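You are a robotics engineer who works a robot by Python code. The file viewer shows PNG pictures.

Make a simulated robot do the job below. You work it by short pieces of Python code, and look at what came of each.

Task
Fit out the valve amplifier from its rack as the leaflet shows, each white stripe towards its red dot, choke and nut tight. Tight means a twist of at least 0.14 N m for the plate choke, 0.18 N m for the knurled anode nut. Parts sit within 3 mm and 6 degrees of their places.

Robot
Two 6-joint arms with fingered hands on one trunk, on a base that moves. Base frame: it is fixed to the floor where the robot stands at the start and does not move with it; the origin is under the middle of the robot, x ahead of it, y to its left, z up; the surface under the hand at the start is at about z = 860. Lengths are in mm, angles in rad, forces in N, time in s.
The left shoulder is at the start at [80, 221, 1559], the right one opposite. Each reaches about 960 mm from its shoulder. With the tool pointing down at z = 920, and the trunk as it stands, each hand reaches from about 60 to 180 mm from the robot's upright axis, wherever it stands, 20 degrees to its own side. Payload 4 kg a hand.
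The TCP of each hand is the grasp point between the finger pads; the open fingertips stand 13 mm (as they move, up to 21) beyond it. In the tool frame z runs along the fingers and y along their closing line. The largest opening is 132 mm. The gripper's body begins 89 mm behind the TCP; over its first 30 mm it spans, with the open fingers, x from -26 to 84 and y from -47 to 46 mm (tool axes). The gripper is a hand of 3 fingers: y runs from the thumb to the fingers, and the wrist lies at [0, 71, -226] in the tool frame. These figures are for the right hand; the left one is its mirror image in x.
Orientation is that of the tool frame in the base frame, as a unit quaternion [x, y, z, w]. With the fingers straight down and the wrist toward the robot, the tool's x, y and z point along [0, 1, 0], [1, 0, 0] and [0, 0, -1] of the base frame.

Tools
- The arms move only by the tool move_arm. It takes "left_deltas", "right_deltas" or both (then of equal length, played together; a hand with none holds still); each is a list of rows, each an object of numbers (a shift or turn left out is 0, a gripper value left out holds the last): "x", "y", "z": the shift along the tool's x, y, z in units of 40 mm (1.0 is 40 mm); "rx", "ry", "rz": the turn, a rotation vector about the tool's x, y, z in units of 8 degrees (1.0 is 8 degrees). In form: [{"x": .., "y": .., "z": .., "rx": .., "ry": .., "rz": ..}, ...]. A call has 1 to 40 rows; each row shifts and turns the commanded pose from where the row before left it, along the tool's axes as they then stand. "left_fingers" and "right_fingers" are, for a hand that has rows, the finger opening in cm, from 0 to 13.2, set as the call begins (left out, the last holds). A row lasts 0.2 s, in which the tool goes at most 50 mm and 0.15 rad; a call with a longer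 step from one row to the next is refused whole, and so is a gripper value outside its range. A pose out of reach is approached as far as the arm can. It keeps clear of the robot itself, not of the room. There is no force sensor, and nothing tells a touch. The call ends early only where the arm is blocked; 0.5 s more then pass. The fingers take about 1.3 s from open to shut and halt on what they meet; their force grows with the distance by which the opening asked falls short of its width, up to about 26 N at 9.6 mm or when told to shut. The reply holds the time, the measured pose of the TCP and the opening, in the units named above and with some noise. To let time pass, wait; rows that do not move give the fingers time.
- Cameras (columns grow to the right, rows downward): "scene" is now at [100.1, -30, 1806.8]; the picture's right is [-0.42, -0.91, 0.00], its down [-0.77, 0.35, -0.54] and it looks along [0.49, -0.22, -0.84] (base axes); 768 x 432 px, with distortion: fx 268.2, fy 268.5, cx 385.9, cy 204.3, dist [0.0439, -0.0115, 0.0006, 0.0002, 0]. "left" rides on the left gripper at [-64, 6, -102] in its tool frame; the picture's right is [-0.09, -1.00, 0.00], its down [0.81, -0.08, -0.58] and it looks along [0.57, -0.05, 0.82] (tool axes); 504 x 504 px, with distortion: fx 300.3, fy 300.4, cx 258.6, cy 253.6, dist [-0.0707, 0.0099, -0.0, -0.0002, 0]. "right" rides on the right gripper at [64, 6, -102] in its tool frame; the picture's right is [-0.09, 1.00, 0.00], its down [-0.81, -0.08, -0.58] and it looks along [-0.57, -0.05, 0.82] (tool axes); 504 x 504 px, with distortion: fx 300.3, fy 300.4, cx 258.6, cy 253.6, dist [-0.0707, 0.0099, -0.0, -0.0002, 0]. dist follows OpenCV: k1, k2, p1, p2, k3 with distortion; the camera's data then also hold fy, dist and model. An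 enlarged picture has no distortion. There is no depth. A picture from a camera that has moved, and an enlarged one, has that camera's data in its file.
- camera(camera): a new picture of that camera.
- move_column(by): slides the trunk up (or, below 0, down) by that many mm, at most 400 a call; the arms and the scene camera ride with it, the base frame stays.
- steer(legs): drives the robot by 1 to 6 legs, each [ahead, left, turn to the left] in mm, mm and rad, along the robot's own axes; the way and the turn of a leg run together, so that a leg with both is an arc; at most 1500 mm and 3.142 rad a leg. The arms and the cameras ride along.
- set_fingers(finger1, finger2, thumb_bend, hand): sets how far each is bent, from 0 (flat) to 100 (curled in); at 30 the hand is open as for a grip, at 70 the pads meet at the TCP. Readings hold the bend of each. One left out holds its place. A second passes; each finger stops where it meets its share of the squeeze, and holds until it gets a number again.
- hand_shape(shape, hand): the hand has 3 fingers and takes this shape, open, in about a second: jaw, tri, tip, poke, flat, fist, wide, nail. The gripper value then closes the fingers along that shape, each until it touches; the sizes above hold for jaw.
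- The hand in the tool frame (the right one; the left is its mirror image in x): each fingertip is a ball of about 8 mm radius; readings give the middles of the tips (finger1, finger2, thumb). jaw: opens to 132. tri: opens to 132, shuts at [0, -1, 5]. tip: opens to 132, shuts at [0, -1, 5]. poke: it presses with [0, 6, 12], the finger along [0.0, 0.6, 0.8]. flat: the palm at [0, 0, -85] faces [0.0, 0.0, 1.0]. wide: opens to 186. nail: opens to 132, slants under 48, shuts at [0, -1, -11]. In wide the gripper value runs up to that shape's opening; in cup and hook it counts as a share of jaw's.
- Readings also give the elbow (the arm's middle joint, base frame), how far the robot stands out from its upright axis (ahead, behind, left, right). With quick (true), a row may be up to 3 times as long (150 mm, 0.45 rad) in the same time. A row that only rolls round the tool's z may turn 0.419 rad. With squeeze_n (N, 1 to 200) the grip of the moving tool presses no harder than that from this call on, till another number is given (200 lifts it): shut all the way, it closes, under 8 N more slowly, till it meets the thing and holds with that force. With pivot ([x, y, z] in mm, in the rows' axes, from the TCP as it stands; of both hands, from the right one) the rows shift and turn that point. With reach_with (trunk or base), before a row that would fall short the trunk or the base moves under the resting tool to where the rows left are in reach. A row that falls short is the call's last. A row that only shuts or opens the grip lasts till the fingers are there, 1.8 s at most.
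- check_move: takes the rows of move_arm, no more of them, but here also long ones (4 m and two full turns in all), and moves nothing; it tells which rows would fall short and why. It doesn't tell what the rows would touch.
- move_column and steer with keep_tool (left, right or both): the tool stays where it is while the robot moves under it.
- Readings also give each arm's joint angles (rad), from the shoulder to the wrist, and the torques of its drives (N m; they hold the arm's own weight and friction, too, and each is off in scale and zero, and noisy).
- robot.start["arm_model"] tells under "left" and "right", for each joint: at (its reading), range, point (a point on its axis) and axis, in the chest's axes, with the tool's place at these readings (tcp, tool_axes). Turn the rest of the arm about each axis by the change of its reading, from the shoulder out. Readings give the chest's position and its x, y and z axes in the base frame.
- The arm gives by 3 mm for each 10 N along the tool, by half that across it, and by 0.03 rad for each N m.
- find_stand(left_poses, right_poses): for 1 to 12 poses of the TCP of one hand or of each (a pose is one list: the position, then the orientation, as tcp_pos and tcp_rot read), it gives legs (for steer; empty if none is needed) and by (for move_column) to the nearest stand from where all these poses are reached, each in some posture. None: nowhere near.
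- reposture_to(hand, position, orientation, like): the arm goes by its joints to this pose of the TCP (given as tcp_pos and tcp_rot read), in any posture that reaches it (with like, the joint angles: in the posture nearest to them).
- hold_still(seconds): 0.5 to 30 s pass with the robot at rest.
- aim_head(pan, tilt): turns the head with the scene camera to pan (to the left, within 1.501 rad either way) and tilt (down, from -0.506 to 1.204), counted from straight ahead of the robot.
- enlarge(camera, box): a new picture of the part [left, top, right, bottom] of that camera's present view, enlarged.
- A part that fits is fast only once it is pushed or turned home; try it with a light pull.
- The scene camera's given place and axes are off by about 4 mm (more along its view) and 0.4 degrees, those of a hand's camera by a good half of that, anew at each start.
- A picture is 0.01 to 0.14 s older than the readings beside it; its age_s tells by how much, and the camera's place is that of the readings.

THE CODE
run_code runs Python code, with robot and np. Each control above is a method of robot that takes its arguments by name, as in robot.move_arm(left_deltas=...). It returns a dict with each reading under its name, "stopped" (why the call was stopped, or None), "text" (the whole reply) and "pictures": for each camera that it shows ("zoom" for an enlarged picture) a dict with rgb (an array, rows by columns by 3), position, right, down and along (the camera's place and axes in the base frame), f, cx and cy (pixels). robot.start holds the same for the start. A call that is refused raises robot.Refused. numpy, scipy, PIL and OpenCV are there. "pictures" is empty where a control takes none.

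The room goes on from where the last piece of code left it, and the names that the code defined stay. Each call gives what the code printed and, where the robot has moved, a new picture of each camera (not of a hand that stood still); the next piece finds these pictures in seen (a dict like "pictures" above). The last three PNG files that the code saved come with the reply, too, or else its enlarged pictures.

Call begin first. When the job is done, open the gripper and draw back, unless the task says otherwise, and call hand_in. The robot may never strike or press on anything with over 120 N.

Request:
begin()

```text
The code runs in /workdir/runs/start0.
time_s: 0.0
left_tcp_pos: [584.1, 92.9, 941.2]
left_tcp_rot: [0.707, 0.707, 0.0, 0.0]
left_grip_width: 131.7
left_shape: jaw
left_bend: [30.0, 30.0, 30.0]
left_fingertips: [[-11.7, 73.6, 5.0], [12.3, 73.6, 4.9], [-0.1, -75.2, 4.0]]
left_joint angles: [-0.222, 0.665, 0.0, 0.674, 0.157, -2.018, 0.239]
left_joint torques: [-2.49, 20.21, 0.03, 4.46, -0.16, -0.7, -0.18]
left_elbow: [331.9, 165.1, 1287.1]
right_tcp_pos: [600.1, -221.8, 942.5]
right_tcp_rot: [0.707, 0.707, 0.0, -0.001]
right_grip_width: 131.9
right_shape: jaw
right_bend: [30.0, 30.0, 30.0]
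right_fingertips: [[12.3, 74.1, 4.3], [-12.9, 74.3, 5.7], [-0.1, -75.1, 4.4]]
right_joint angles: [0.0, 0.677, 0.0, 0.651, 0.0, -2.023, 0.0]
right_joint torques: [0.52, 17.67, -0.13, 5.6, 0.0, -0.54, -0.01]
right_elbow: [345.8, -221.6, 1289.3]
trunk travel left (down, up): [-811.0, 29.0]
robot x, y, heading: [-1.0, 0.9, 0.004]
stands out: [726.0, 290.0, 306.0, 293.0]
chest position: [5.6, -0.7, 1558.1]
chest axes: [[1.0, 0.0, -0.0035], [0.0, 1.0, 0.0004], [0.0035, -0.0004, 1.0]]
head pan, tilt: [-0.433, 1.004]
at 0 s; pictures: scene, right, left
```

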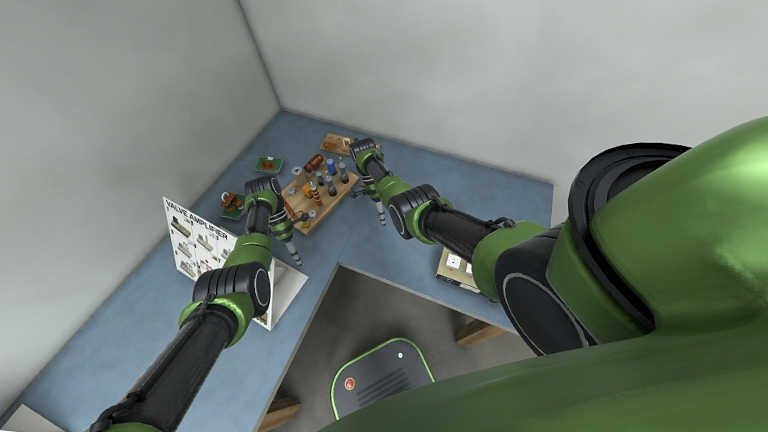

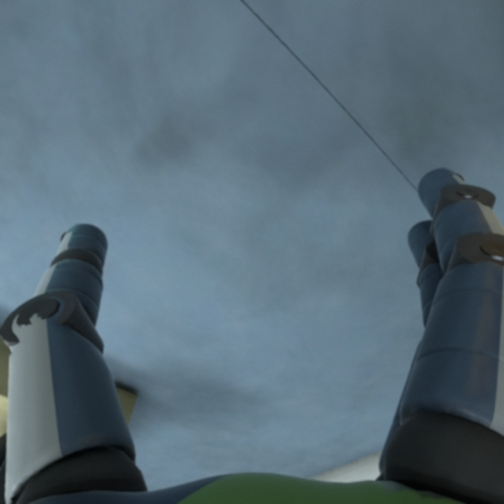

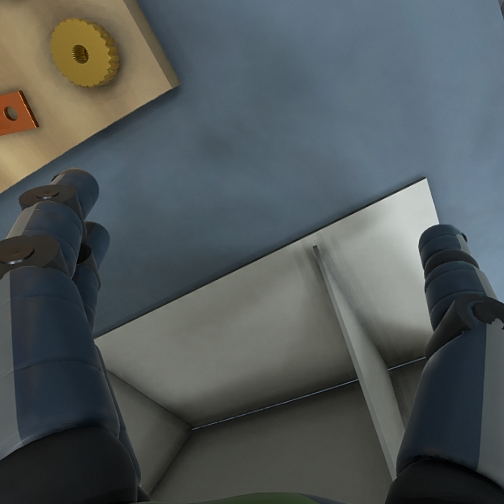

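```python
print(robot.start.keys())
print(robot.start['arm_model'])
r=robot.enlarge(camera='scene',box=[150,180,310,340])
r=robot.enlarge(camera='scene',box=[260,130,380,240])
r=robot.enlarge(camera='scene',box=[410,220,520,310])
```

```text
dict_keys(['stopped', 'text', 'time_s', 'left_tcp_pos', 'left_tcp_rot', 'left_grip_width', 'left_shape', 'left_bend', 'left_fingertips', 'left_joint angles', 'left_joint torques', 'left_elbow', 'right_tcp_pos', 'right_tcp_rot', 'right_grip_width', 'right_shape', 'right_bend', 'right_fingertips', 'right_joint angles', 'right_joint torques', 'right_elbow', 'trunk travel left (down, up)', 'robot x, y, heading', 'stands out', 'chest position', 'chest axes', 'head pan, tilt', 'pictures', 'arm_model'])
{'left': {'at': [-0.22131, 0.66462, 0.0, 0.67352, 0.15656, -2.01708, 0.23894], 'range': [[-1.8675, 1.8675], [-1.15192, 2.16421], [0.0, 0.0], [0.03491, 2.56563], [-2.86234, 2.86234], [-2.00713, 2.00713], [-3.00197, 3.00197]], 'point': [[74.1, 221.4, 103.9], [74.5, 221.4, 0.3], [142.5, 206.1, -88.0], [330.2, 164.0, -270.5], [425.8, 142.5, -332.3], [646.8, 92.8, -385.1], [602.1, 92.8, -439.0]], 'axis': [[-0.0035, 0.0004, 1.0], [-0.2194, -0.9756, -0.0004], [0.0, 0.0, 0.0], [-0.2194, -0.9756, -0.0004], [-0.9502, 0.2136, 0.2271], [-0.1822, -0.9715, 0.1514], [0.6383, 0.0002, 0.7698]], 'slides': [False, False, False, False, False, False, False], 'tcp': [577.4, 92.8, -611.1], 'tool_axes': [[0.0001, 1.0, -0.0004], [1.0, -0.0001, 0.0058], [0.0058, -0.0004, -1.0]]}, 'right': {'at': [0.00017, 0.67666, 0.0, 0.65048, 0.00052, -2.02336, -0.00035], 'range': [[-1.8675, 1.8675], [-1.15192, 2.16421], [0.0, 0.0], [0.03491, 2.56563], [-2.86234, 2.86234], [-2.00713, 2.00713], [-3.00197, 3.00197]], 'point': [[74.1, -220.2, 104.1], [74.5, -220.3, 0.5], [145.2, -220.3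, -87.0], [339.8, -220.4, -267.2], [437.1, -220.4, -330.1], [663.0, -220.5, -385.4], [618.3, -220.4, -439.3]], 'axis': [[0.0035, -0.0004, -1.0], [-0.0001, -1.0, 0.0004], [0.0, 0.0, 0.0], [-0.0001, -1.0, 0.0004], [0.9713, -0.0002, -0.2378], [-0.0002, -1.0, -0.0001], [-0.6386, 0.0002, -0.7696]], 'slides': [False, False, False, False, False, False, False], 'tcp': [593.5, -220.4, -611.4], 'tool_axes': [[0.0, 1.0, 0.0003], [1.0, 0.0, 0.0055], [0.0055, 0.0003, -1.0]]}}
at 0 s; pictures: 002_zoom.png, 003_zoom.png, 004_zoom.png
```

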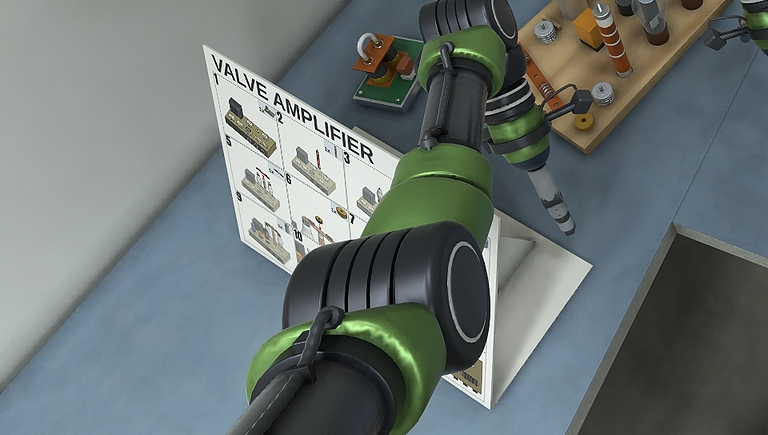

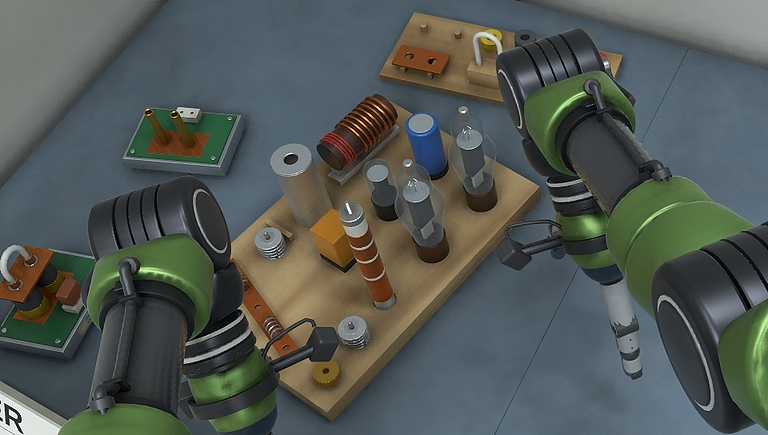

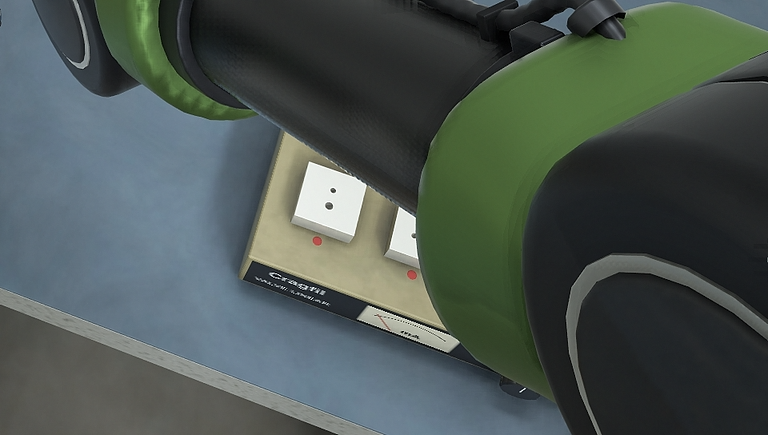

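```python
lib = r'''
import numpy as np, cv2
from scipy.spatial.transform import Rotation as Rot
from PIL import Image
np.set_printoptions(precision=3, suppress=True, linewidth=150)
def ray(p,u,v):
    f=p['f']; fy=p.get('fy',f)
    if p.get('dist') is not None and np.any(p.get('dist')):
        K=np.array([[f,0,p['cx']],[0,fy,p['cy']],[0,0,1.]])
        x,y=cv2.undistortPointsIter(np.array([[[u,v]]],float),K,np.array(p['dist'],float),None,None,(cv2.TERM_CRITERIA_COUNT|cv2.TERM_CRITERIA_EPS,50,1e-9))[0,0]
    else:
        x=(u-p['cx'])/f; y=(v-p['cy'])/fy
    d=x*np.array(p['right'])+y*np.array(p['down'])+np.array(p['along'])
    return np.array(p['position'],float), d/np.linalg.norm(d)
def onz(p,u,v,z):
    o,d=ray(p,u,v); return o+d*(z-o[2])/d[2]
def proj(p,X):
    X=np.atleast_2d(np.array(X,float))-np.array(p['position'])
    c=np.stack([X@np.array(p['right']),X@np.array(p['down']),X@np.array(p['along'])],1)
    x=c[:,0]/c[:,2]; y=c[:,1]/c[:,2]
    if p.get('dist') is not None and np.any(p.get('dist')):
        k1,k2,p1,p2,k3=p['dist']; r2=x*x+y*y; s=1+k1*r2+k2*r2**2+k3*r2**3
        x,y=x*s+2*p1*x*y+p2*(r2+2*x*x), y*s+p1*(r2+2*y*y)+2*p2*x*y
    return np.stack([x*p['f']+p['cx'],y*p.get('fy',p['f'])+p['cy']],1).squeeze()
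def tri(obs):
    A=np.zeros((3,3));b=np.zeros(3);L=[]
    for p,u,v in obs:
        o,d=ray(p,u,v); M=np.eye(3)-np.outer(d,d); A+=M; b+=M@o; L.append((o,M))
    X=np.linalg.solve(A,b)
    return X,[round(float(np.linalg.norm(M@(X-o))),2) for o,M in L]
'''
open('lib.py','w').write(lib); exec(lib)
s=robot.start['pictures']['scene']
print({k:v for k,v in s.items() if k!='rgb'})
for n,uv in dict(corner=(338,263),rack1=(306,234),rack2=(359,177),leafbase1=(308,277),leafbase2=(270,330),leafbase3=(177,269),amp=(435,277),wallc=(281,110),deskR=(552,184)).items():
    print(n,onz(s,*uv,860))
print({k:v for k,v in r['pictures']['zoom'].items() if k!='rgb'})
```

```text
{'position': array([ 100.1,  -30. , 1806.8]), 'right': array([-0.419, -0.908,  0.001]), 'down': array([-0.767,  0.353, -0.535]), 'along': array([ 0.485, -0.225, -0.845]), 'f': 268.2, 'cx': 385.9, 'cy': 204.3, 'fy': 268.5, 'dist': array([ 0.044, -0.011,  0.001,  0.   ,  0.   ]), 'model': 'radial', 'age_s': 0.124}
corner [486.963 -16.587 860.   ]
rack1 [650.182  57.309 860.   ]
rack2 [ 825.222 -233.318  860.   ]
leafbase1 [483.032  96.42  860.   ]
leafbase2 [369.091 251.081 860.   ]
leafbase3 [708.106 505.558 860.   ]
amp [ 294.02  -312.677  860.   ]
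wallc [1413.586  -24.448  860.   ]
deskR [ 438.491 -978.085  860.   ]
{'position': array([ 100.1,  -30. , 1806.8]), 'right': array([-0.419, -0.908,  0.001]), 'down': array([-0.767,  0.353, -0.535]), 'along': array([ 0.485, -0.225, -0.845]), 'f': 1306.5, 'cx': 2.5, 'cy': -75.4, 'age_s': 0.124}
at 0 s; pictures: none, as the robot has not moved
```

```python
lib2 = r'''
from scipy.optimize import least_squares
AM=robot.start['arm_model']
S={}
def upd(r):
    for k,v in r.items():
        if k not in('pictures','text'): S[k]=v
    return r
def chest():
    return np.array(S['chest position'],float), np.array(S['chest axes'],float).T
def fk_c(h,q,pts=False):
    m=AM[h]; R=np.eye(3); t=np.zeros(3); P=[]
    for i in range(7):
        a=np.array(m['axis'][i],float); p=np.array(m['point'][i],float)
        P.append(R@p+t)
        if not a.any(): continue
        Ri=Rot.from_rotvec(a/np.linalg.norm(a)*(q[i]-m['at'][i])).as_matrix()
        t=t+R@(p-Ri@p); R=R@Ri
    T=R@np.array(m['tcp'])+t; RR=R@np.array(m['tool_axes']).T
    return (T,RR,np.array(P)) if pts else (T,RR)
def fk(h,q,ch=None):
    c,C=ch or chest(); T,R,P=fk_c(h,q,True); return C@T+c,C@R,P@C.T+c
def pose(h):
    return np.array(S[h+'_tcp_pos'],float), Rot.from_quat(S[h+'_tcp_rot']).as_matrix()
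def Rz(a): return Rot.from_euler('z',a,degrees=True).as_matrix()
R0=np.array([[0,1,0],[1,0,0],[0,0,-1.]]).T
def Rdown(yaw): return Rz(yaw)@R0   # yaw = heading of tool y (deg)
def rows_to(p0,R0_,p1,R1,step=30,rstep=0.1,nmin=1):
    rv=Rot.from_matrix(R0_.T@R1).as_rotvec()
    n=int(max(nmin,np.ceil(np.linalg.norm(p1-p0)/step),np.ceil(np.linalg.norm(rv)/rstep)))
    rows=[];R=R0_.copy()
    for i in range(n):
        d=R.T@(p1-p0)/n/40; r=rv/n/np.radians(8)
        rows.append(dict(x=float(d[0]),y=float(d[1]),z=float(d[2]),rx=float(r[0]),ry=float(r[1]),rz=float(r[2])))
        R=R@Rot.from_rotvec(rv/n).as_matrix()
    return rows
def st(h=None):
    for hh in ([h] if h else ['left','right']):
        p,R=pose(hh)
        print(hh,'p',p,'y',R[:,1],'z',R[:,2],'w',S[hh+'_grip_width'],'q',S[hh+'_joint angles'])
    print('base',S['robot x, y, heading'],'chest',S['chest position'],'t',S['time_s'],'stopped',S['stopped'])
'''
open('lib2.py','w').write(lib2); exec(lib2)
upd(robot.start)
for h in ['left','right']:
    print(fk(h,S[h+'_joint angles'])); print(pose(h))
c=robot.check_move(left_deltas=[dict(z=-5)],right_deltas=[dict(z=-5)])
print(c['text'])
```

```text
(array([580.937,  91.863, 945.405]), array([[ 0.001,  1.   ,  0.002],
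       [ 1.   , -0.001, -0.   ],
       [-0.   ,  0.002, -1.   ]]), array([[  80.064,  220.658, 1661.829],
       [  80.101,  220.7  , 1558.228],
       [ 147.814,  205.381, 1469.71 ],
       [ 334.914,  163.21 , 1286.609],
       [ 430.335,  141.657, 1224.55 ],
       [ 651.161,   91.815, 1171.151],
       [ 606.264,   91.846, 1117.414]]))
(array([584.1,  92.9, 941.2]), array([[ 0.,  1.,  0.],
       [ 1.,  0.,  0.],
       [ 0.,  0., -1.]]))
(array([ 597.429, -220.922,  944.817]), array([[-0.   ,  1.   ,  0.003],
       [ 1.   ,  0.   , -0.   ],
       [-0.   ,  0.003, -1.   ]]), array([[  80.064, -220.942, 1661.853],
       [  80.102, -221.   , 1558.251],
       [ 150.525, -220.953, 1470.528],
       [ 344.556, -220.948, 1289.712],
       [ 441.69 , -220.906, 1226.555],
       [ 667.445, -220.946, 1170.659],
       [ 622.622, -220.865, 1116.861]]))
(array([ 600.1, -221.8,  942.5]), array([[ 0.   ,  1.   , -0.001],
       [ 1.   ,  0.   ,  0.001],
       [ 0.001, -0.001, -1.   ]]))
left hand would fall short: row 1 (row 1: joint 5 at its end (1 is at the shoulder); short by 199.0 mm and 0.0 rad; no clear posture reaches the last pose from here; with reach_with the robot looks for a place from which the rows are in reach)
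right hand would fall short: row 1 (row 1: joint 5 at its end (1 is at the shoulder); short by 200.0 mm and 0.0 rad; no clear posture reaches the last pose from here; with reach_with the robot looks for a place from which the rows are in reach)
left fingertips at the last pose, as now bent (base frame): [[656.0, 81.0, 1139.0], [656.0, 105.0, 1139.0], [507.0, 93.0, 1140.0]]
right fingertips at the last pose, as now bent (base frame): [[672.0, -209.0, 1139.0], [672.0, -233.0, 1139.0], [523.0, -221.0, 1140.0]]
at 0 s; pictures: scene
```

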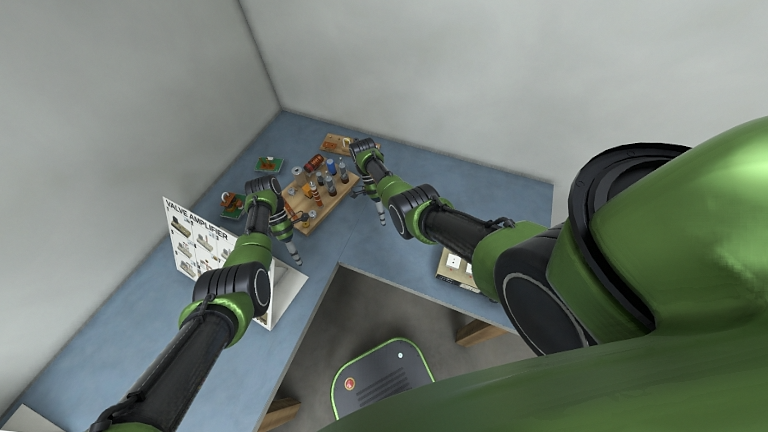

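```python
lib3 = r'''
IDX=[0,1,3,4,5,6]
def lims(h):
    r=np.array(AM[h]['range']); return r[IDX,0],r[IDX,1]
def jac_c(h,q):
    m=AM[h]; R=np.eye(3); t=np.zeros(3); P=[];A=[]
    for i in IDX:
        a=np.array(m['axis'][i],float); a=a/np.linalg.norm(a); p=np.array(m['point'][i],float)
        P.append(R@p+t); A.append(R@a)
        th=q[i]-m['at'][i]; K=np.array([[0,-a[2],a[1]],[a[2],0,-a[0]],[-a[1],a[0],0]])
        Ri=np.eye(3)+np.sin(th)*K+(1-np.cos(th))*K@K
        t=t+R@(p-Ri@p); R=R@Ri
    T=R@np.array(m['tcp'])+t; RR=R@np.array(m['tool_axes']).T
    A=np.array(A);P=np.array(P)
    return T,RR,np.vstack([np.cross(A,T-P).T,A.T])
def ik(h,p,R,q0,ch=None,it=60,clip=True):
    c,C=ch or chest(); pc=C.T@(np.array(p)-c); Rc=C.T@R
    q=np.array(q0,float); lo,hi=lims(h); W=np.array([1,1,1,300,300,300.])
    for k in range(it):
        T,RR,J=jac_c(h,q)
        e=np.r_[pc-T,Rot.from_matrix(Rc@RR.T).as_rotvec()]*W
        n=np.linalg.norm(e)
        if n<0.05: break
        Jw=J*W[:,None]
        dq=np.linalg.solve(Jw.T@Jw+np.eye(6)*(4+n*2),Jw.T@e)
        m=np.abs(dq).max()
        if m>0.5: dq*=0.5/m
        q[IDX]+=dq
        if clip: q[IDX]=np.clip(q[IDX],lo,hi)
    return q,n
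def margin(h,q):
    lo,hi=lims(h); return float(np.min(np.minimum(q[IDX]-lo,hi-q[IDX])))
def ikall(h,p,R,ch=None):
    out=[]
    for q4,q5,q6 in [(0,-1,0),(0,1,0),(1.5,1,-1.5),(-1.5,1,1.5),(1.5,-1,-1.5),(-1.5,-1,1.5),(1.5,1,1.5),(-1.5,1,-1.5),(1.5,-1,1.5),(-1.5,-1,-1.5),(0,-1,2.8),(0,-1,-2.8),(2.6,1,0),(-2.6,1,0)]:
        q,n=ik(h,p,R,[0,0.5,0,1.2,q4,q5,q6],ch,it=40)
        if n<0.5 and not any(np.abs(q-o).max()<0.05 for o in out): out.append(q)
    return out
'''
open('lib3.py','w').write(lib3); exec(lib3)
import time
t=time.time()
for p in [(600,-221,1000),(450,-221,1000),(750,-100,1000),(300,-350,1000),(600,-221,1150)]:
    print(p)
    for yaw in range(0,360,30):
        o=ikall('right',p,Rdown(yaw))
        print('  ',yaw,[ (np.round(q[IDX],2).tolist()) for q in o])
print(time.time()-t)
```

```text
(600, -221, 1000)
   0 []
   30 []
   60 [[-0.11, 0.51, 1.11, -0.61, -2.0, -1.08], [-0.11, 0.51, 1.11, 2.54, 2.0, 2.06]]
   90 [[-0.14, 0.4, 1.28, -0.7, -1.74, -1.54], [-0.14, 0.4, 1.28, 2.44, 1.74, 1.61]]
   120 [[-0.13, 0.29, 1.43, -0.64, -1.44, -1.98], [-0.13, 0.29, 1.43, 2.5, 1.44, 1.16]]
   150 [[-0.08, 0.21, 1.54, -0.4, -1.18, -2.5], [-0.08, 0.21, 1.54, 2.74, 1.18, 0.64]]
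   180 []
   210 [[0.08, 0.21, 1.54, 0.4, -1.18, 2.5], [0.08, 0.21, 1.54, -2.74, 1.18, -0.64]]
   240 [[0.13, 0.29, 1.43, 0.64, -1.44, 1.98], [0.13, 0.29, 1.43, -2.5, 1.44, -1.16]]
   270 [[0.14, 0.4, 1.28, 0.7, -1.74, 1.53], [0.14, 0.4, 1.28, -2.44, 1.74, -1.61]]
   300 [[0.11, 0.51, 1.11, 0.61, -2.0, 1.08], [0.11, 0.51, 1.11, -2.54, 2.0, -2.06]]
   330 []
(450, -221, 1000)
   0 []
   30 []
   60 []
   90 [[-0.19, -0.01, 1.81, -0.72, -1.87, -1.58], [-0.19, -0.01, 1.81, 2.42, 1.87, 1.56]]
   120 [[-0.18, -0.1, 1.91, -0.65, -1.54, -1.99], [-0.18, -0.1, 1.91, 2.49, 1.54, 1.16]]
   150 [[-0.11, -0.18, 1.99, -0.42, -1.24, -2.48], [-0.11, -0.18, 1.99, 2.73, 1.24, 0.66]]
   180 []
   210 [[0.11, -0.18, 1.99, 0.42, -1.24, 2.48], [0.11, -0.18, 1.99, -2.73, 1.24, -0.66]]
   240 [[0.18, -0.1, 1.91, 0.65, -1.54, 1.98], [0.18, -0.1, 1.91, -2.49, 1.54, -1.16]]
   270 [[0.19, -0.01, 1.81, 0.72, -1.87, 1.58], [0.19, -0.01, 1.81, -2.42, 1.87, -1.56]]
   300 []
   330 []
(750, -100, 1000)
   0 []
   30 []
   60 []
   90 []
   120 []
   150 [[-0.25, 0.82, 0.55, -0.6, -0.92, -2.11], [-0.25, 0.82, 0.55, 2.54, 0.92, 1.03]]
   180 [[-0.2, 0.72, 0.74, -0.18, -0.78, -2.86]]
   210 [[-0.14, 0.74, 0.71, 0.34, -0.81, 2.6], [-0.14, 0.74, 0.71, -2.8, 0.81, -0.54]]
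   240 [[-0.09, 0.92, 0.36, 0.7, -0.96, 1.87], [-0.09, 0.92, 0.36, -2.45, 0.96, -1.27]]
   270 []
   300 []
   330 []
(300, -350, 1000)
   0 []
   30 []
   60 [[0.26, -0.31, 2.1, -0.72, -1.9, -1.51], [0.26, -0.31, 2.1, 2.43, 1.9, 1.63]]
   90 [[0.26, -0.41, 2.17, -0.67, -1.55, -1.89], [0.26, -0.41, 2.17, 2.47, 1.55, 1.25]]
   120 [[0.35, -0.5, 2.23, -0.46, -1.19, -2.39], [0.35, -0.5, 2.22, 2.68, 1.19, 0.75]]
   150 []
   180 [[0.71, -0.5, 2.22, -2.67, 1.2, -0.77], [0.71, -0.5, 2.22, 0.47, -1.2, 2.37]]
   210 [[0.8, -0.41, 2.17, 0.67, -1.56, 1.88], [0.8, -0.41, 2.17, -2.47, 1.56, -1.26]]
   240 [[0.8, -0.31, 2.09, 0.72, -1.91, 1.5], [0.8, -0.31, 2.09, -2.43, 1.91, -1.64]]
   270 []
   300 []
   330 []
(600, -221, 1150)
   0 []
   30 []
   60 []
   90 []
   120 [[-0.13, 0.39, 1.74, -0.65, -1.77, -2.22], [-0.13, 0.39, 1.74, 2.49, 1.77, 0.92]]
   150 [[-0.08, 0.32, 1.84, -0.37, -1.56, -2.66], [-0.08, 0.32, 1.84, 2.77, 1.56, 0.49]]
   180 []
   210 [[0.08, 0.32, 1.84, 0.37, -1.56, 2.65], [0.08, 0.33, 1.84, -2.77, 1.56, -0.49]]
   240 [[0.13, 0.39, 1.74, 0.65, -1.77, 2.22], [0.13, 0.39, 1.74, -2.49, 1.77, -0.92]]
   270 []
   300 []
   330 []
18.010234355926514
at 0 s; pictures: none, as the robot has not moved
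```

```python
for n,uv in dict(edgeL=(256,430),edgeR=(510,328),wallL=(20,405),wallL2=(160,238),wallR=(500,170)).items():
    print(n,onz(s,*uv,860))
for z in (1050,1100,1150,1200):
    print(z,onz(s,163,196,z),onz(s,274,256,z))
r=robot.aim_head(pan=0.5,tilt=0.9);upd(r)
print(r['pictures'].keys())
```

```text
edgeL [142.094 331.895 860.   ]
edgeR [  54.364 -446.636  860.   ]
wallL [473.012 908.237 860.   ]
wallL2 [865.04  556.976 860.   ]
wallR [ 595.353 -826.097  860.   ]
1050 [ 874.833  427.848 1050.   ] [ 509.369  144.251 1050.   ]
1100 [ 823.649  397.599 1100.   ] [ 482.329  132.739 1100.   ]
1150 [ 772.464  367.35  1150.   ] [ 455.29   121.226 1150.   ]
1200 [ 721.279  337.101 1200.   ] [ 428.251  109.714 1200.   ]
dict_keys([])
at 2 s; pictures: scene
```

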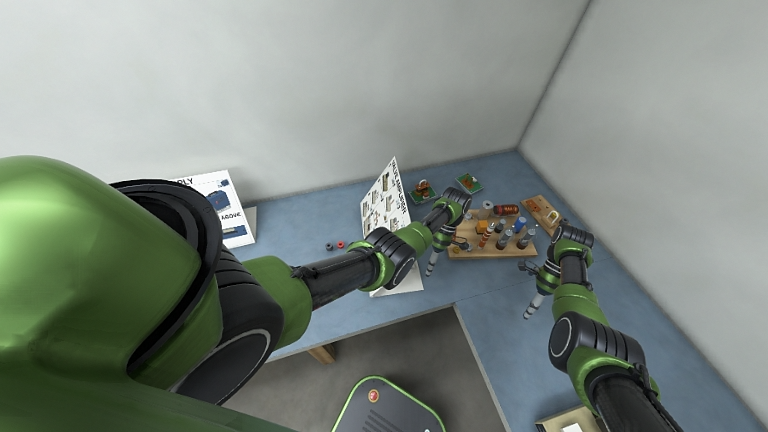

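```python
lib4 = r'''
def Rax(ax,deg): 
    ax=np.array(ax,float); return Rot.from_rotvec(ax/np.linalg.norm(ax)*np.radians(deg)).as_matrix()
def Q(h): return np.array(S[h+'_joint angles'],float)
def sim(h,poses,q=None,ch=None,verbose=True,start=None):
    q=Q(h) if q is None else q; p0,Ra=start or pose(h); worst=9; err=0; jump=0
    for p1,R1 in poses:
        rv=Rot.from_matrix(Ra.T@R1).as_rotvec(); n=int(max(1,np.linalg.norm(p1-p0)/25,np.linalg.norm(rv)/0.08))
        for i in range(1,n+1):
            qn,e=ik(h,p0+(p1-p0)*i/n,Ra@Rot.from_rotvec(rv*i/n).as_matrix(),q,ch)
            jump=max(jump,np.abs(qn-q).max()); q=qn; err=max(err,e); worst=min(worst,margin(h,q))
        p0,Ra=np.array(p1,float),R1
        if verbose: print('  sim',h,p1,'q',np.round(q,2),'err %.1f margin %.2f jump %.2f'%(err,worst,jump))
    return q,err,worst
def path_rows(h,poses,step=30,rstep=0.1,start=None):
    p0,Ra=start or pose(h); rows=[]
    for p1,R1 in poses:
        rows+=rows_to(p0,Ra,np.array(p1,float),R1,step,rstep); p0,Ra=np.array(p1,float),R1
    return rows
def run_rows(h,rows,**kw):
    for i in range(0,len(rows),40):
        r=upd(robot.move_arm(**{h+'_deltas':rows[i:i+40]},**kw))
        if r['stopped']: print('STOPPED',r['stopped']); break
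    return r
def go(h,poses,step=30,rstep=0.1,**kw):
    return run_rows(h,path_rows(h,poses,step,rstep),**kw)
def jposes(h,q1,n=None):
    q0=Q(h); q1=np.array(q1,float); n=n or int(max(2,np.abs(q1-q0).max()/0.08))
    return [fk(h,q0+(q1-q0)*i/n)[:2] for i in range(1,n+1)]
def cam(c):
    r=robot.camera(camera=c); return r['pictures'][c]
def zoom(c,box,save=None):
    p=robot.enlarge(camera=c,box=[int(b) for b in box])['pictures']['zoom']
    if save: Image.fromarray(p['rgb']).save(save)
    return p
'''
open('lib4.py','w').write(lib4); exec(lib4)
Rl=Rax([0,1,0],-55)@R0
PL=[(np.array([590,93,1300.]),Rl)]
PR=[(np.array([600,-221,1300.]),Rl)]
sim('left',PL);sim('right',PR)
print(robot.check_move(left_deltas=path_rows('left',PL),right_deltas=path_rows('right',PR))['text'])
```

```text
sim left [ 590.   93. 1300.] q [-0.34  0.36  0.    2.24 -0.12 -2.01  0.24] err 134.1 margin 0.00 jump 0.24
  sim right [ 600. -221. 1300.] q [ 0.    0.34  0.    2.28  0.   -2.01 -0.  ] err 139.0 margin 0.00 jump 0.25
left hand would fall short: row 1, 2, 3, 4, 5, 6, 7, 8, 9, 10, 12 (row 1: joint 5 at its end (1 is at the shoulder); short by 29.0 mm and 0.07 rad; no clear posture reaches the last pose from here; it does with the base -141.0 mm ahead and 141.0 to the left; it does with the tool turned by [0.0, -0.262, 0.0] rad about the base axes; with reach_with the robot looks for a place from which the rows are in reach)
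right hand would fall short: row 1, 2, 3, 4, 5, 6, 7, 8, 9, 10, 11 (row 1: joint 5 at its end (1 is at the shoulder); short by 30.0 mm and 0.07 rad; no clear posture reaches the last pose from here; it does with the base -200.0 mm ahead and 0.0 to the left; it does with the tool turned by [0.0, -0.262, 0.0] rad about the base axes; with reach_with the robot looks for a place from which the rows are in reach)
left fingertips at the last pose, as now bent (base frame): [[635.0, 81.0, 1361.0], [635.0, 105.0, 1361.0], [549.0, 93.0, 1240.0]]
right fingertips at the last pose, as now bent (base frame): [[644.0, -207.0, 1359.0], [644.0, -231.0, 1359.0], [558.0, -219.0, 1237.0]]
at 2 s; pictures: scene
```

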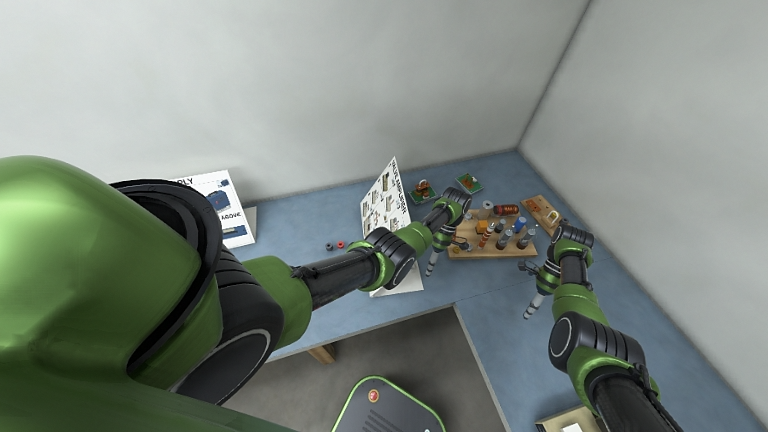

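```python
def show(h,qs):
    for q in qs:
        p,R,P=fk(h,np.array(q)); print(np.round(q,2),'tcp',p.round(),'fing',(p+R@[0,74,5]).round(),'thumb',(p+R@[0,-75,5]).round(),'elbow',P[3].round(),'wrist',P[5].round())
def lin(q0,q1,n=6): return [np.array(q0)+(np.array(q1)-np.array(q0))*i/n for i in range(n+1)]
qL=[-0.22,0.6,0,1.8,0.15,-1.95,0.24]; qR=[0,0.6,0,1.8,0,-1.95,0]
show('left',lin(Q('left'),qL,8)); show('right',lin(Q('right'),qR,8))
```

```text
[-0.22  0.67  0.    0.67  0.16 -2.02  0.24] tcp [581.  92. 945.] fing [655.  92. 940.] thumb [506.  92. 940.] elbow [ 335.  163. 1287.] wrist [ 651.   92. 1171.]
[-0.22  0.66  0.    0.81  0.15 -2.01  0.24] tcp [623.  83. 980.] fing [697.  83. 985.] thumb [549.  83. 964.] elbow [ 333.  164. 1285.] wrist [ 661.   90. 1213.]
[-0.22  0.65  0.    0.95  0.15 -2.    0.24] tcp [ 660.   75. 1020.] fing [ 732.   75. 1035.] thumb [589.  74. 995.] elbow [ 331.  164. 1283.] wrist [ 666.   89. 1256.]
[-0.22  0.64  0.    1.09  0.15 -1.99  0.24] tcp [ 690.   68. 1065.] fing [ 760.   70. 1091.] thumb [ 624.   66. 1031.] elbow [ 329.  165. 1281.] wrist [ 664.   89. 1299.]
[-0.22  0.63  0.    1.23  0.15 -1.98  0.24] tcp [ 715.   63. 1115.] fing [ 780.   66. 1150.] thumb [ 653.   60. 1072.] elbow [ 326.  165. 1279.] wrist [ 656.   91. 1343.]
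[-0.22  0.63  0.    1.38  0.15 -1.97  0.24] tcp [ 732.   60. 1168.] fing [ 792.   63. 1212.] thumb [ 677.   55. 1117.] elbow [ 324.  166. 1276.] wrist [ 643.   94. 1385.]
[-0.22  0.62  0.    1.52  0.15 -1.97  0.24] tcp [ 742.   58. 1224.] fing [ 795.   63. 1275.] thumb [ 694.   51. 1166.] elbow [ 322.  167. 1274.] wrist [ 624.   99. 1425.]
[-0.22  0.61  0.    1.66  0.15 -1.96  0.24] tcp [ 744.   58. 1281.] fing [ 790.   65. 1339.] thumb [ 705.   49. 1217.] elbow [ 320.  167. 1272.] wrist [ 599.  104. 1463.]
[-0.22  0.6   0.    1.8   0.15 -1.95  0.24] tcp [ 738.   60. 1338.] fing [ 776.   68. 1401.] thumb [ 708.   49. 1270.] elbow [ 317.  168. 1270.] wrist [ 570.  111. 1497.]
[ 0.    0.68  0.    0.65  0.   -2.02 -0.  ] tcp [ 596. -221.  944.] fing [ 670. -221.  940.] thumb [ 521. -221.  939.] elbow [ 344. -221. 1289.] wrist [ 667. -221. 1170.]
[ 0.    0.67  0.    0.8   0.   -2.02 -0.  ] tcp [ 640. -221.  978.] fing [ 714. -221.  984.] thumb [ 566. -221.  963.] elbow [ 341. -221. 1287.] wrist [ 677. -221. 1212.]
[ 0.    0.66  0.    0.94  0.   -2.01 -0.  ] tcp [ 678. -221. 1019.] fing [ 750. -221. 1035.] thumb [ 608. -221.  992.] elbow [ 339. -221. 1284.] wrist [ 682. -221. 1255.]
[ 0.    0.65  0.    1.08  0.   -2.   -0.  ] tcp [ 710. -221. 1064.] fing [ 779. -221. 1091.] thumb [ 644. -221. 1028.] elbow [ 336. -221. 1282.] wrist [ 680. -221. 1299.]
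[ 0.    0.64  0.    1.23  0.   -1.99 -0.  ] tcp [ 735. -221. 1114.] fing [ 800. -221. 1150.] thumb [ 675. -221. 1069.] elbow [ 334. -221. 1279.] wrist [ 672. -221. 1342.]
[ 0.    0.63  0.    1.37  0.   -1.98 -0.  ] tcp [ 753. -221. 1168.] fing [ 812. -221. 1213.] thumb [ 700. -221. 1115.] elbow [ 331. -221. 1277.] wrist [ 658. -221. 1384.]
[ 0.    0.62  0.    1.51  0.   -1.97 -0.  ] tcp [ 763. -221. 1224.] fing [ 815. -221. 1277.] thumb [ 718. -221. 1164.] elbow [ 328. -221. 1275.] wrist [ 638. -221. 1425.]
[ 0.    0.61  0.    1.66  0.   -1.96 -0.  ] tcp [ 765. -221. 1282.] fing [ 809. -221. 1342.] thumb [ 729. -221. 1216.] elbow [ 326. -221. 1272.] wrist [ 613. -221. 1462.]
[ 0.    0.6   0.    1.8   0.   -1.95  0.  ] tcp [ 759. -221. 1340.] fing [ 794. -221. 1405.] thumb [ 733. -221. 1269.] elbow [ 323. -221. 1270.] wrist [ 582. -221. 1497.]
at 2 s; pictures: none, as the robot has not moved
```

```python
lib5 = r'''
def jrows(h,qs,dq=0.08,n=None):
    q0=Q(h); rows=[]; p0,Ra,_=fk(h,q0)
    for q1 in qs:
        q1=np.array(q1,float)
        m=n or int(max(2,np.ceil(np.abs(q1-q0).max()/dq)))
        while True:
            rr=[];pa,Rb=p0,Ra;ok=True
            for i in range(1,m+1):
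                p,R,_=fk(h,q0+(q1-q0)*i/m)
                if np.linalg.norm(p-pa)>46 or Rot.from_matrix(Rb.T@R).magnitude()>0.14: ok=False;break
                rr+=rows_to(pa,Rb,p,R,1e9,1e9); pa,Rb=p,R
            if ok: break
            m+=1
        rows+=rr; p0,Ra,q0=pa,Rb,q1
    return rows
'''
open('lib5.py','w').write(lib5); exec(lib5)
a=jrows('left',[qL],n=16); b=jrows('right',[qR],n=16)
print(len(a),len(b))
print(robot.check_move(left_deltas=a,right_deltas=b)['text'][:600])
r=upd(robot.move_arm(left_deltas=a,right_deltas=b)); st()
```

```text
16 16
every row is in reach
left fingertips at the last pose, as now bent (base frame): [[776.0, 58.0, 1402.0], [779.0, 81.0, 1398.0], [709.0, 50.0, 1269.0]]
right fingertips at the last pose, as now bent (base frame): [[796.0, -208.0, 1405.0], [796.0, -232.0, 1405.0], [734.0, -221.0, 1269.0]]
left p [ 742.3   59.8 1337.8] y [0.456 0.135 0.88 ] z [ 0.885 -0.179 -0.431] w 131.7 q [-0.222, 0.606, 0.0, 1.801, 0.148, -1.958, 0.248]
right p [ 760.3 -218.8 1341.1] y [0.415 0.001 0.91 ] z [ 0.91  -0.001 -0.415] w 131.9 q [-0.003, 0.6, 0.0, 1.812, -0.003, -1.963, 0.002]
base [-1.0, 0.9, 0.004] chest [5.3, -0.6, 1558.2] t 6.1 stopped None
at 6 s; pictures: scene, right, left
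```

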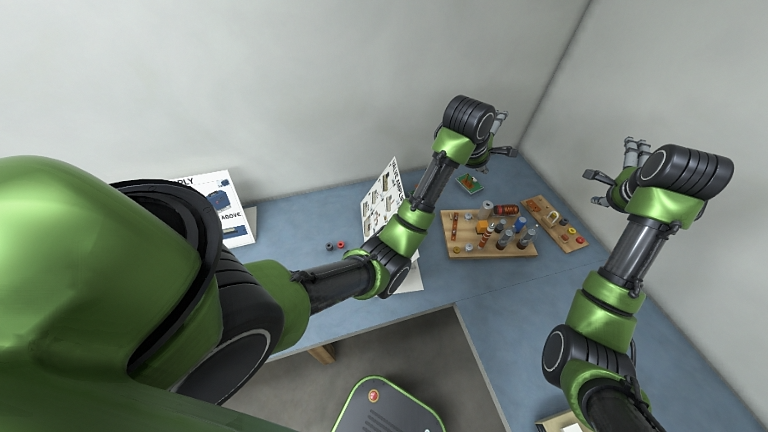

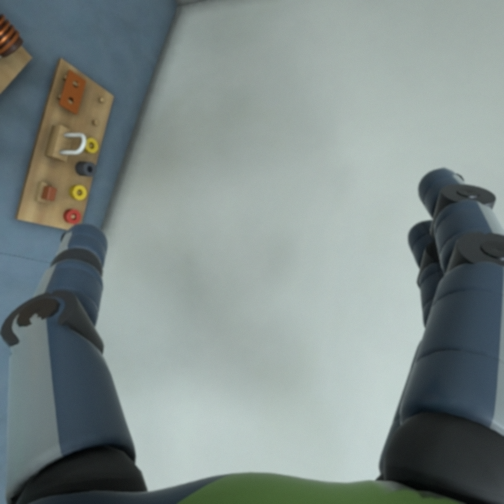

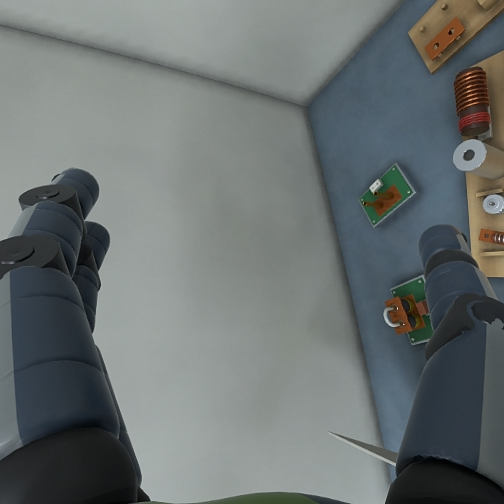

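```python
lib6 = r'''
CAMP={'left':np.array([-64,6,-102.]),'right':np.array([64,6,-102.])}
CAMA={'left':np.array([0.57,-0.05,0.82]),'right':np.array([-0.57,-0.05,0.82])}
def lookq(h,cp,tgt,q0,wq=15):
    lo,hi=lims(h); q0=np.array(q0,float)
    def f(x):
        q=q0.copy(); q[IDX]=x; p,R,_=fk(h,q); c=p+R@CAMP[h]; d=np.array(tgt)-c; d/=np.linalg.norm(d)
        return np.r_[(c-cp)*0.5,(R@CAMA[h]-d)*600,(x-q0[IDX])*wq]
    r=least_squares(f,np.clip(q0[IDX],lo+0.11,hi-0.11),bounds=(lo+0.1,hi-0.1)); q=q0.copy(); q[IDX]=r.x
    p,R,_=fk(h,q); print('cam',(p+R@CAMP[h]).round(),'res',np.round(r.fun[:6],1))
    return q
'''
open('lib6.py','w').write(lib6); exec(lib6)
for q0 in ([1.0,0.4,0,1.9,0,-1.9,0],[1.0,0.4,0,1.9,-1,-1.5,0],[1.0,0.4,0,1.9,1,-1.5,0],[1.0,0.4,0,1.9,0,-1.5,-2],[1.0,0.4,0,1.9,0,-1.5,2]):
    q=lookq('left',np.array([350,530,1280.]),[570,310,1010],q0); show('left',[q])
```

```text
cam [ 353.  525. 1278.] res [ 1.4 -2.3 -0.8  0.3  0.7 -0.3]
[ 1.21 -0.02  0.    1.85  1.81 -1.91  1.06] tcp [ 422.  464. 1201.] fing [ 424.  522. 1156.] thumb [ 429.  402. 1244.] elbow [  91.  250. 1183.] wrist [ 212.  568. 1234.]
cam [ 354.  526. 1280.] res [ 2.  -2.2 -0.  -0.1  0.8 -0.6]
[ 1.17 -0.16  0.    2.11  1.58 -1.51  1.53] tcp [ 422.  466. 1200.] fing [ 391.  504. 1145.] thumb [ 462.  427. 1251.] elbow [  72.  202. 1182.] wrist [ 202.  506. 1276.]
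cam [ 352.  526. 1278.] res [ 0.9 -1.8 -1.1  0.4  0.6 -0.1]
[ 1.21 -0.02  0.    1.85  1.81 -1.91  1.06] tcp [ 421.  465. 1201.] fing [ 423.  523. 1155.] thumb [ 428.  403. 1244.] elbow [  91.  250. 1183.] wrist [ 211.  568. 1233.]
cam [ 350.  529. 1277.] res [ 0.1 -0.4 -1.5  0.3  0.2  0.1]
[ 0.76  0.24  0.    2.14  0.1  -1.91 -2.78] tcp [ 411.  466. 1194.] fing [ 370.  406. 1209.] thumb [ 453.  523. 1170.] elbow [ 170.  307. 1203.] wrist [ 361.  488. 1424.]
cam [ 352.  531. 1281.] res [ 1.1  0.6  0.4 -0.2  0.1 -0.2]
[ 0.92 -0.09  0.    2.35  0.68 -1.32  2.7 ] tcp [ 416.  471. 1198.] fing [ 354.  452. 1163.] thumb [ 484.  490. 1225.] elbow [  83.  225. 1182.] wrist [ 257.  453. 1372.]
at 6 s; pictures: none, as the robot has not moved
```

```python
qa=[-0.1,0.3,0,2.25,0.15,-1.85,0.3]; qb=[1.17,0.2,0,2.25,0.6,-1.7,0.8]; qc=[1.17,-0.16,0,2.11,1.58,-1.51,1.53]
show('left',lin(Q('left'),qa,3)+lin(qa,qb,6)+lin(qb,qc,6))
a=jrows('left',[qa,qb,qc],dq=0.1);print(len(a))
print(robot.check_move(left_deltas=a[:40])['text'][:600])
```

```text
[-0.22  0.61  0.    1.8   0.15 -1.96  0.25] tcp [ 737.   60. 1341.] fing [ 775.   69. 1404.] thumb [ 708.   48. 1273.] elbow [ 319.  167. 1272.] wrist [ 570.  110. 1500.]
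[-0.18  0.5   0.    1.95  0.15 -1.92  0.27] tcp [ 715.   93. 1345.] fing [ 747.  106. 1410.] thumb [ 691.   78. 1275.] elbow [ 291.  182. 1248.] wrist [ 533.  138. 1489.]
[-0.14  0.4   0.    2.1   0.15 -1.89  0.28] tcp [ 687.  125. 1352.] fing [ 713.  142. 1419.] thumb [ 670.  107. 1281.] elbow [ 260.  195. 1228.] wrist [ 492.  162. 1480.]
[-0.1   0.3   0.    2.25  0.15 -1.85  0.3 ] tcp [ 654.  155. 1362.] fing [ 674.  174. 1431.] thumb [ 643.  135. 1291.] elbow [ 226.  206. 1211.] wrist [ 447.  184. 1474.]
[-0.1   0.3   0.    2.25  0.15 -1.85  0.3 ] tcp [ 654.  155. 1362.] fing [ 674.  174. 1431.] thumb [ 643.  135. 1291.] elbow [ 226.  206. 1211.] wrist [ 447.  184. 1474.]
[ 0.11  0.28  0.    2.25  0.22 -1.83  0.38] tcp [ 654.  266. 1356.] fing [ 669.  296. 1422.] thumb [ 648.  237. 1287.] elbow [ 220.  237. 1209.] wrist [ 445.  262. 1468.]
[ 0.32  0.27  0.    2.25  0.3  -1.8   0.47] tcp [ 632.  375. 1350.] fing [ 639.  414. 1412.] thumb [ 634.  339. 1284.] elbow [ 208.  264. 1207.] wrist [ 427.  337. 1462.]
[ 0.54  0.25  0.    2.25  0.38 -1.78  0.55] tcp [ 589.  476. 1343.] fing [ 586.  522. 1401.] thumb [ 601.  435. 1281.] elbow [ 191.  287. 1204.] wrist [ 393.  407. 1456.]
[ 0.75  0.23  0.    2.25  0.45 -1.75  0.63] tcp [ 528.  567. 1336.] fing [ 512.  616. 1389.] thumb [ 552.  523. 1279.] elbow [ 171.  305. 1202.] wrist [ 346.  467. 1450.]
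[ 0.96  0.22  0.    2.25  0.52 -1.72  0.72] tcp [ 451.  642. 1329.] fing [ 422.  691. 1377.] thumb [ 487.  600. 1278.] elbow [ 147.  317. 1200.] wrist [ 287.  516. 1444.]
[ 1.17  0.2   0.    2.25  0.6  -1.7   0.8 ] tcp [ 362.  701. 1323.] fing [ 320.  746. 1363.] thumb [ 410.  664. 1278.] elbow [ 123.  324. 1198.] wrist [ 220.  551. 1438.]
[ 1.17  0.2   0.    2.25  0.6  -1.7   0.8 ] tcp [ 362.  701. 1323.] fing [ 320.  746. 1363.] thumb [ 410.  664. 1278.] elbow [ 123.  324. 1198.] wrist [ 220.  551. 1438.]
[ 1.17  0.14  0.    2.23  0.76 -1.67  0.92] tcp [ 380.  669. 1287.] fing [ 335.  722. 1312.] thumb [ 431.  623. 1256.] elbow [ 115.  304. 1192.] wrist [ 219.  549. 1410.]
[ 1.17  0.08  0.    2.2   0.93 -1.64  1.04] tcp [ 395.  633. 1255.] fing [ 350.  691. 1264.] thumb [ 447.  581. 1241.] elbow [ 106.  283. 1188.] wrist [ 217.  544. 1383.]
[ 1.17  0.02  0.    2.18  1.09 -1.6   1.16] tcp [ 407.  593. 1230.] fing [ 363.  652. 1221.] thumb [ 458.  538. 1233.] elbow [  98.  263. 1184.] wrist [ 214.  538. 1355.]
[ 1.17 -0.04  0.    2.16  1.25 -1.57  1.29] tcp [ 415.  551. 1211.] fing [ 374.  607. 1185.] thumb [ 464.  497. 1232.] elbow [  89.  242. 1182.] wrist [ 210.  529. 1327.]
[ 1.17 -0.1   0.    2.13  1.42 -1.54  1.41] tcp [ 420.  507. 1200.] fing [ 383.  556. 1158.] thumb [ 465.  460. 1237.] elbow [  80.  221. 1181.] wrist [ 206.  519. 1300.]
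[ 1.17 -0.16  0.    2.11  1.58 -1.51  1.53] tcp [ 421.  465. 1197.] fing [ 389.  502. 1141.] thumb [ 461.  427. 1249.] elbow [  71.  200. 1182.] wrist [ 201.  506. 1274.]
32
every row is in reach
left fingertips at the last pose, as now bent (base frame): [[397.0, 515.0, 1142.0], [390.0, 495.0, 1132.0], [464.0, 429.0, 1245.0]]
at 6 s; pictures: scene
```

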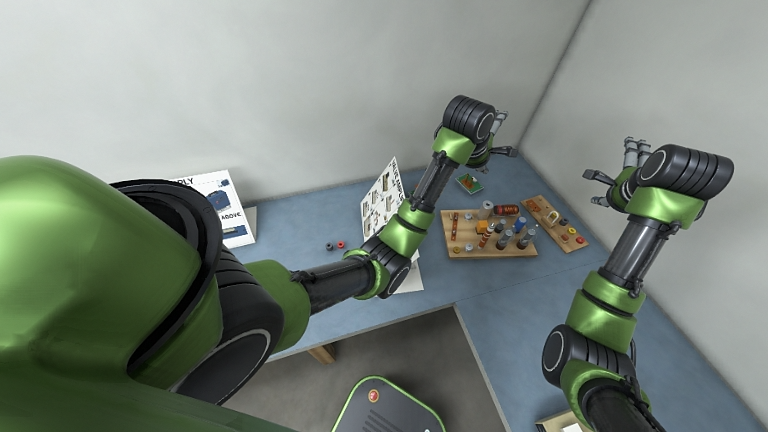

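```python
r=run_rows('left',a); st()
```

```text
left p [ 423.9  466.8 1192.5] y [-0.478  0.509 -0.716] z [ 0.824 -0.021 -0.566] w 131.7 q [1.168, -0.159, 0.0, 2.1, 1.578, -1.513, 1.518]
right p [ 759.  -218.7 1340.9] y [0.414 0.002 0.91 ] z [ 0.91  -0.    -0.414] w 131.9 q [-0.003, 0.602, 0.0, 1.805, -0.003, -1.96, 0.002]
base [-1.0, 0.9, 0.004] chest [4.1, 0.0, 1557.7] t 13.8 stopped None
at 14 s; pictures: scene, left
```

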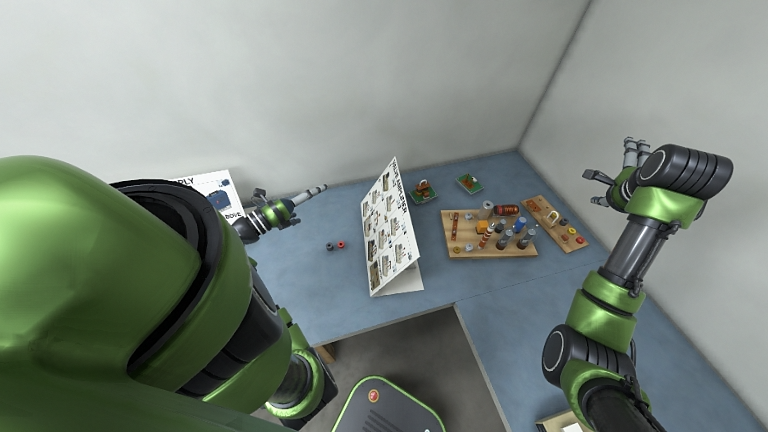

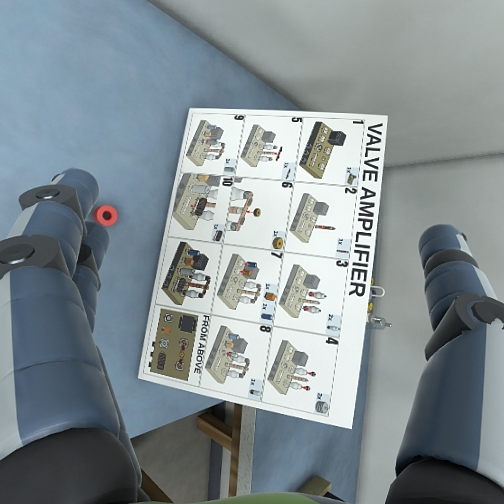

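```python
L=seen['left']
# leaflet corners in picture: TL,TR,BR,BL
cor=np.array([[389,115],[352,428],[138,378],[190,108]],float)
Ls={k:v for k,v in L.items()}
def rectify(pz,W=2400,H=1800):
    pts=[]
    for u,v in cor:
        o,d=ray(Ls,u,v); pts.append(proj(pz,o+d*400))
    Hm=cv2.getPerspectiveTransform(np.float32(pts),np.float32([[0,0],[W,0],[W,H],[0,H]]))
    return cv2.warpPerspective(pz['rgb'],Hm,(W,H),flags=cv2.INTER_CUBIC), cv2.warpPerspective(np.ones(pz['rgb'].shape[:2],np.uint8),Hm,(W,H),flags=cv2.INTER_NEAREST)
big=np.zeros((1800,2400,3),np.uint8)
for y in range(100,430,70):
    for x in range(130,390,70):
        pz=zoom('left',[x,y,x+84,y+84]); im,m=rectify(pz); m=cv2.erode(m,np.ones((9,9),np.uint8))>0; big[m]=im[m]
print(pz['rgb'].shape)
Image.fromarray(big).resize((1400,1050),Image.LANCZOS).save('leaf.png')
np.save('big.npy',big)
```

```text
(504, 504, 3)
at 14 s; pictures: leaf.png
```

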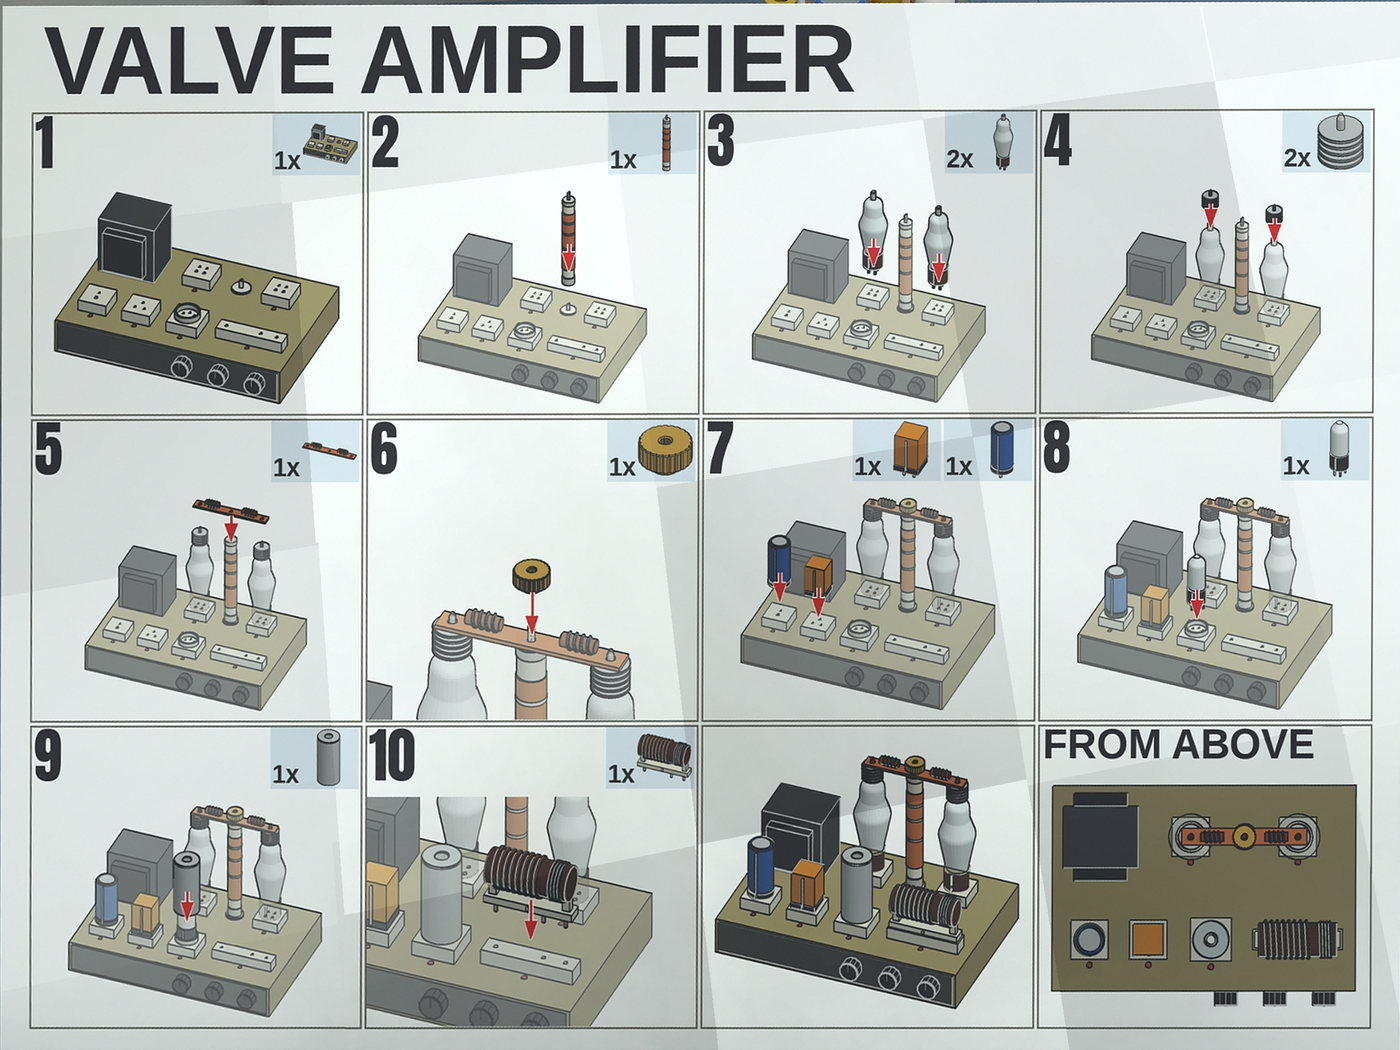

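```python
Image.fromarray(big[180:720,40:1800]).save('a.png')
Image.fromarray(big[1230:1780,620:2380]).save('b.png')
Image.fromarray(big[710:1250,40:1800]).save('c.png')
```

```text
at 14 s; pictures: a.png, b.png, c.png
```

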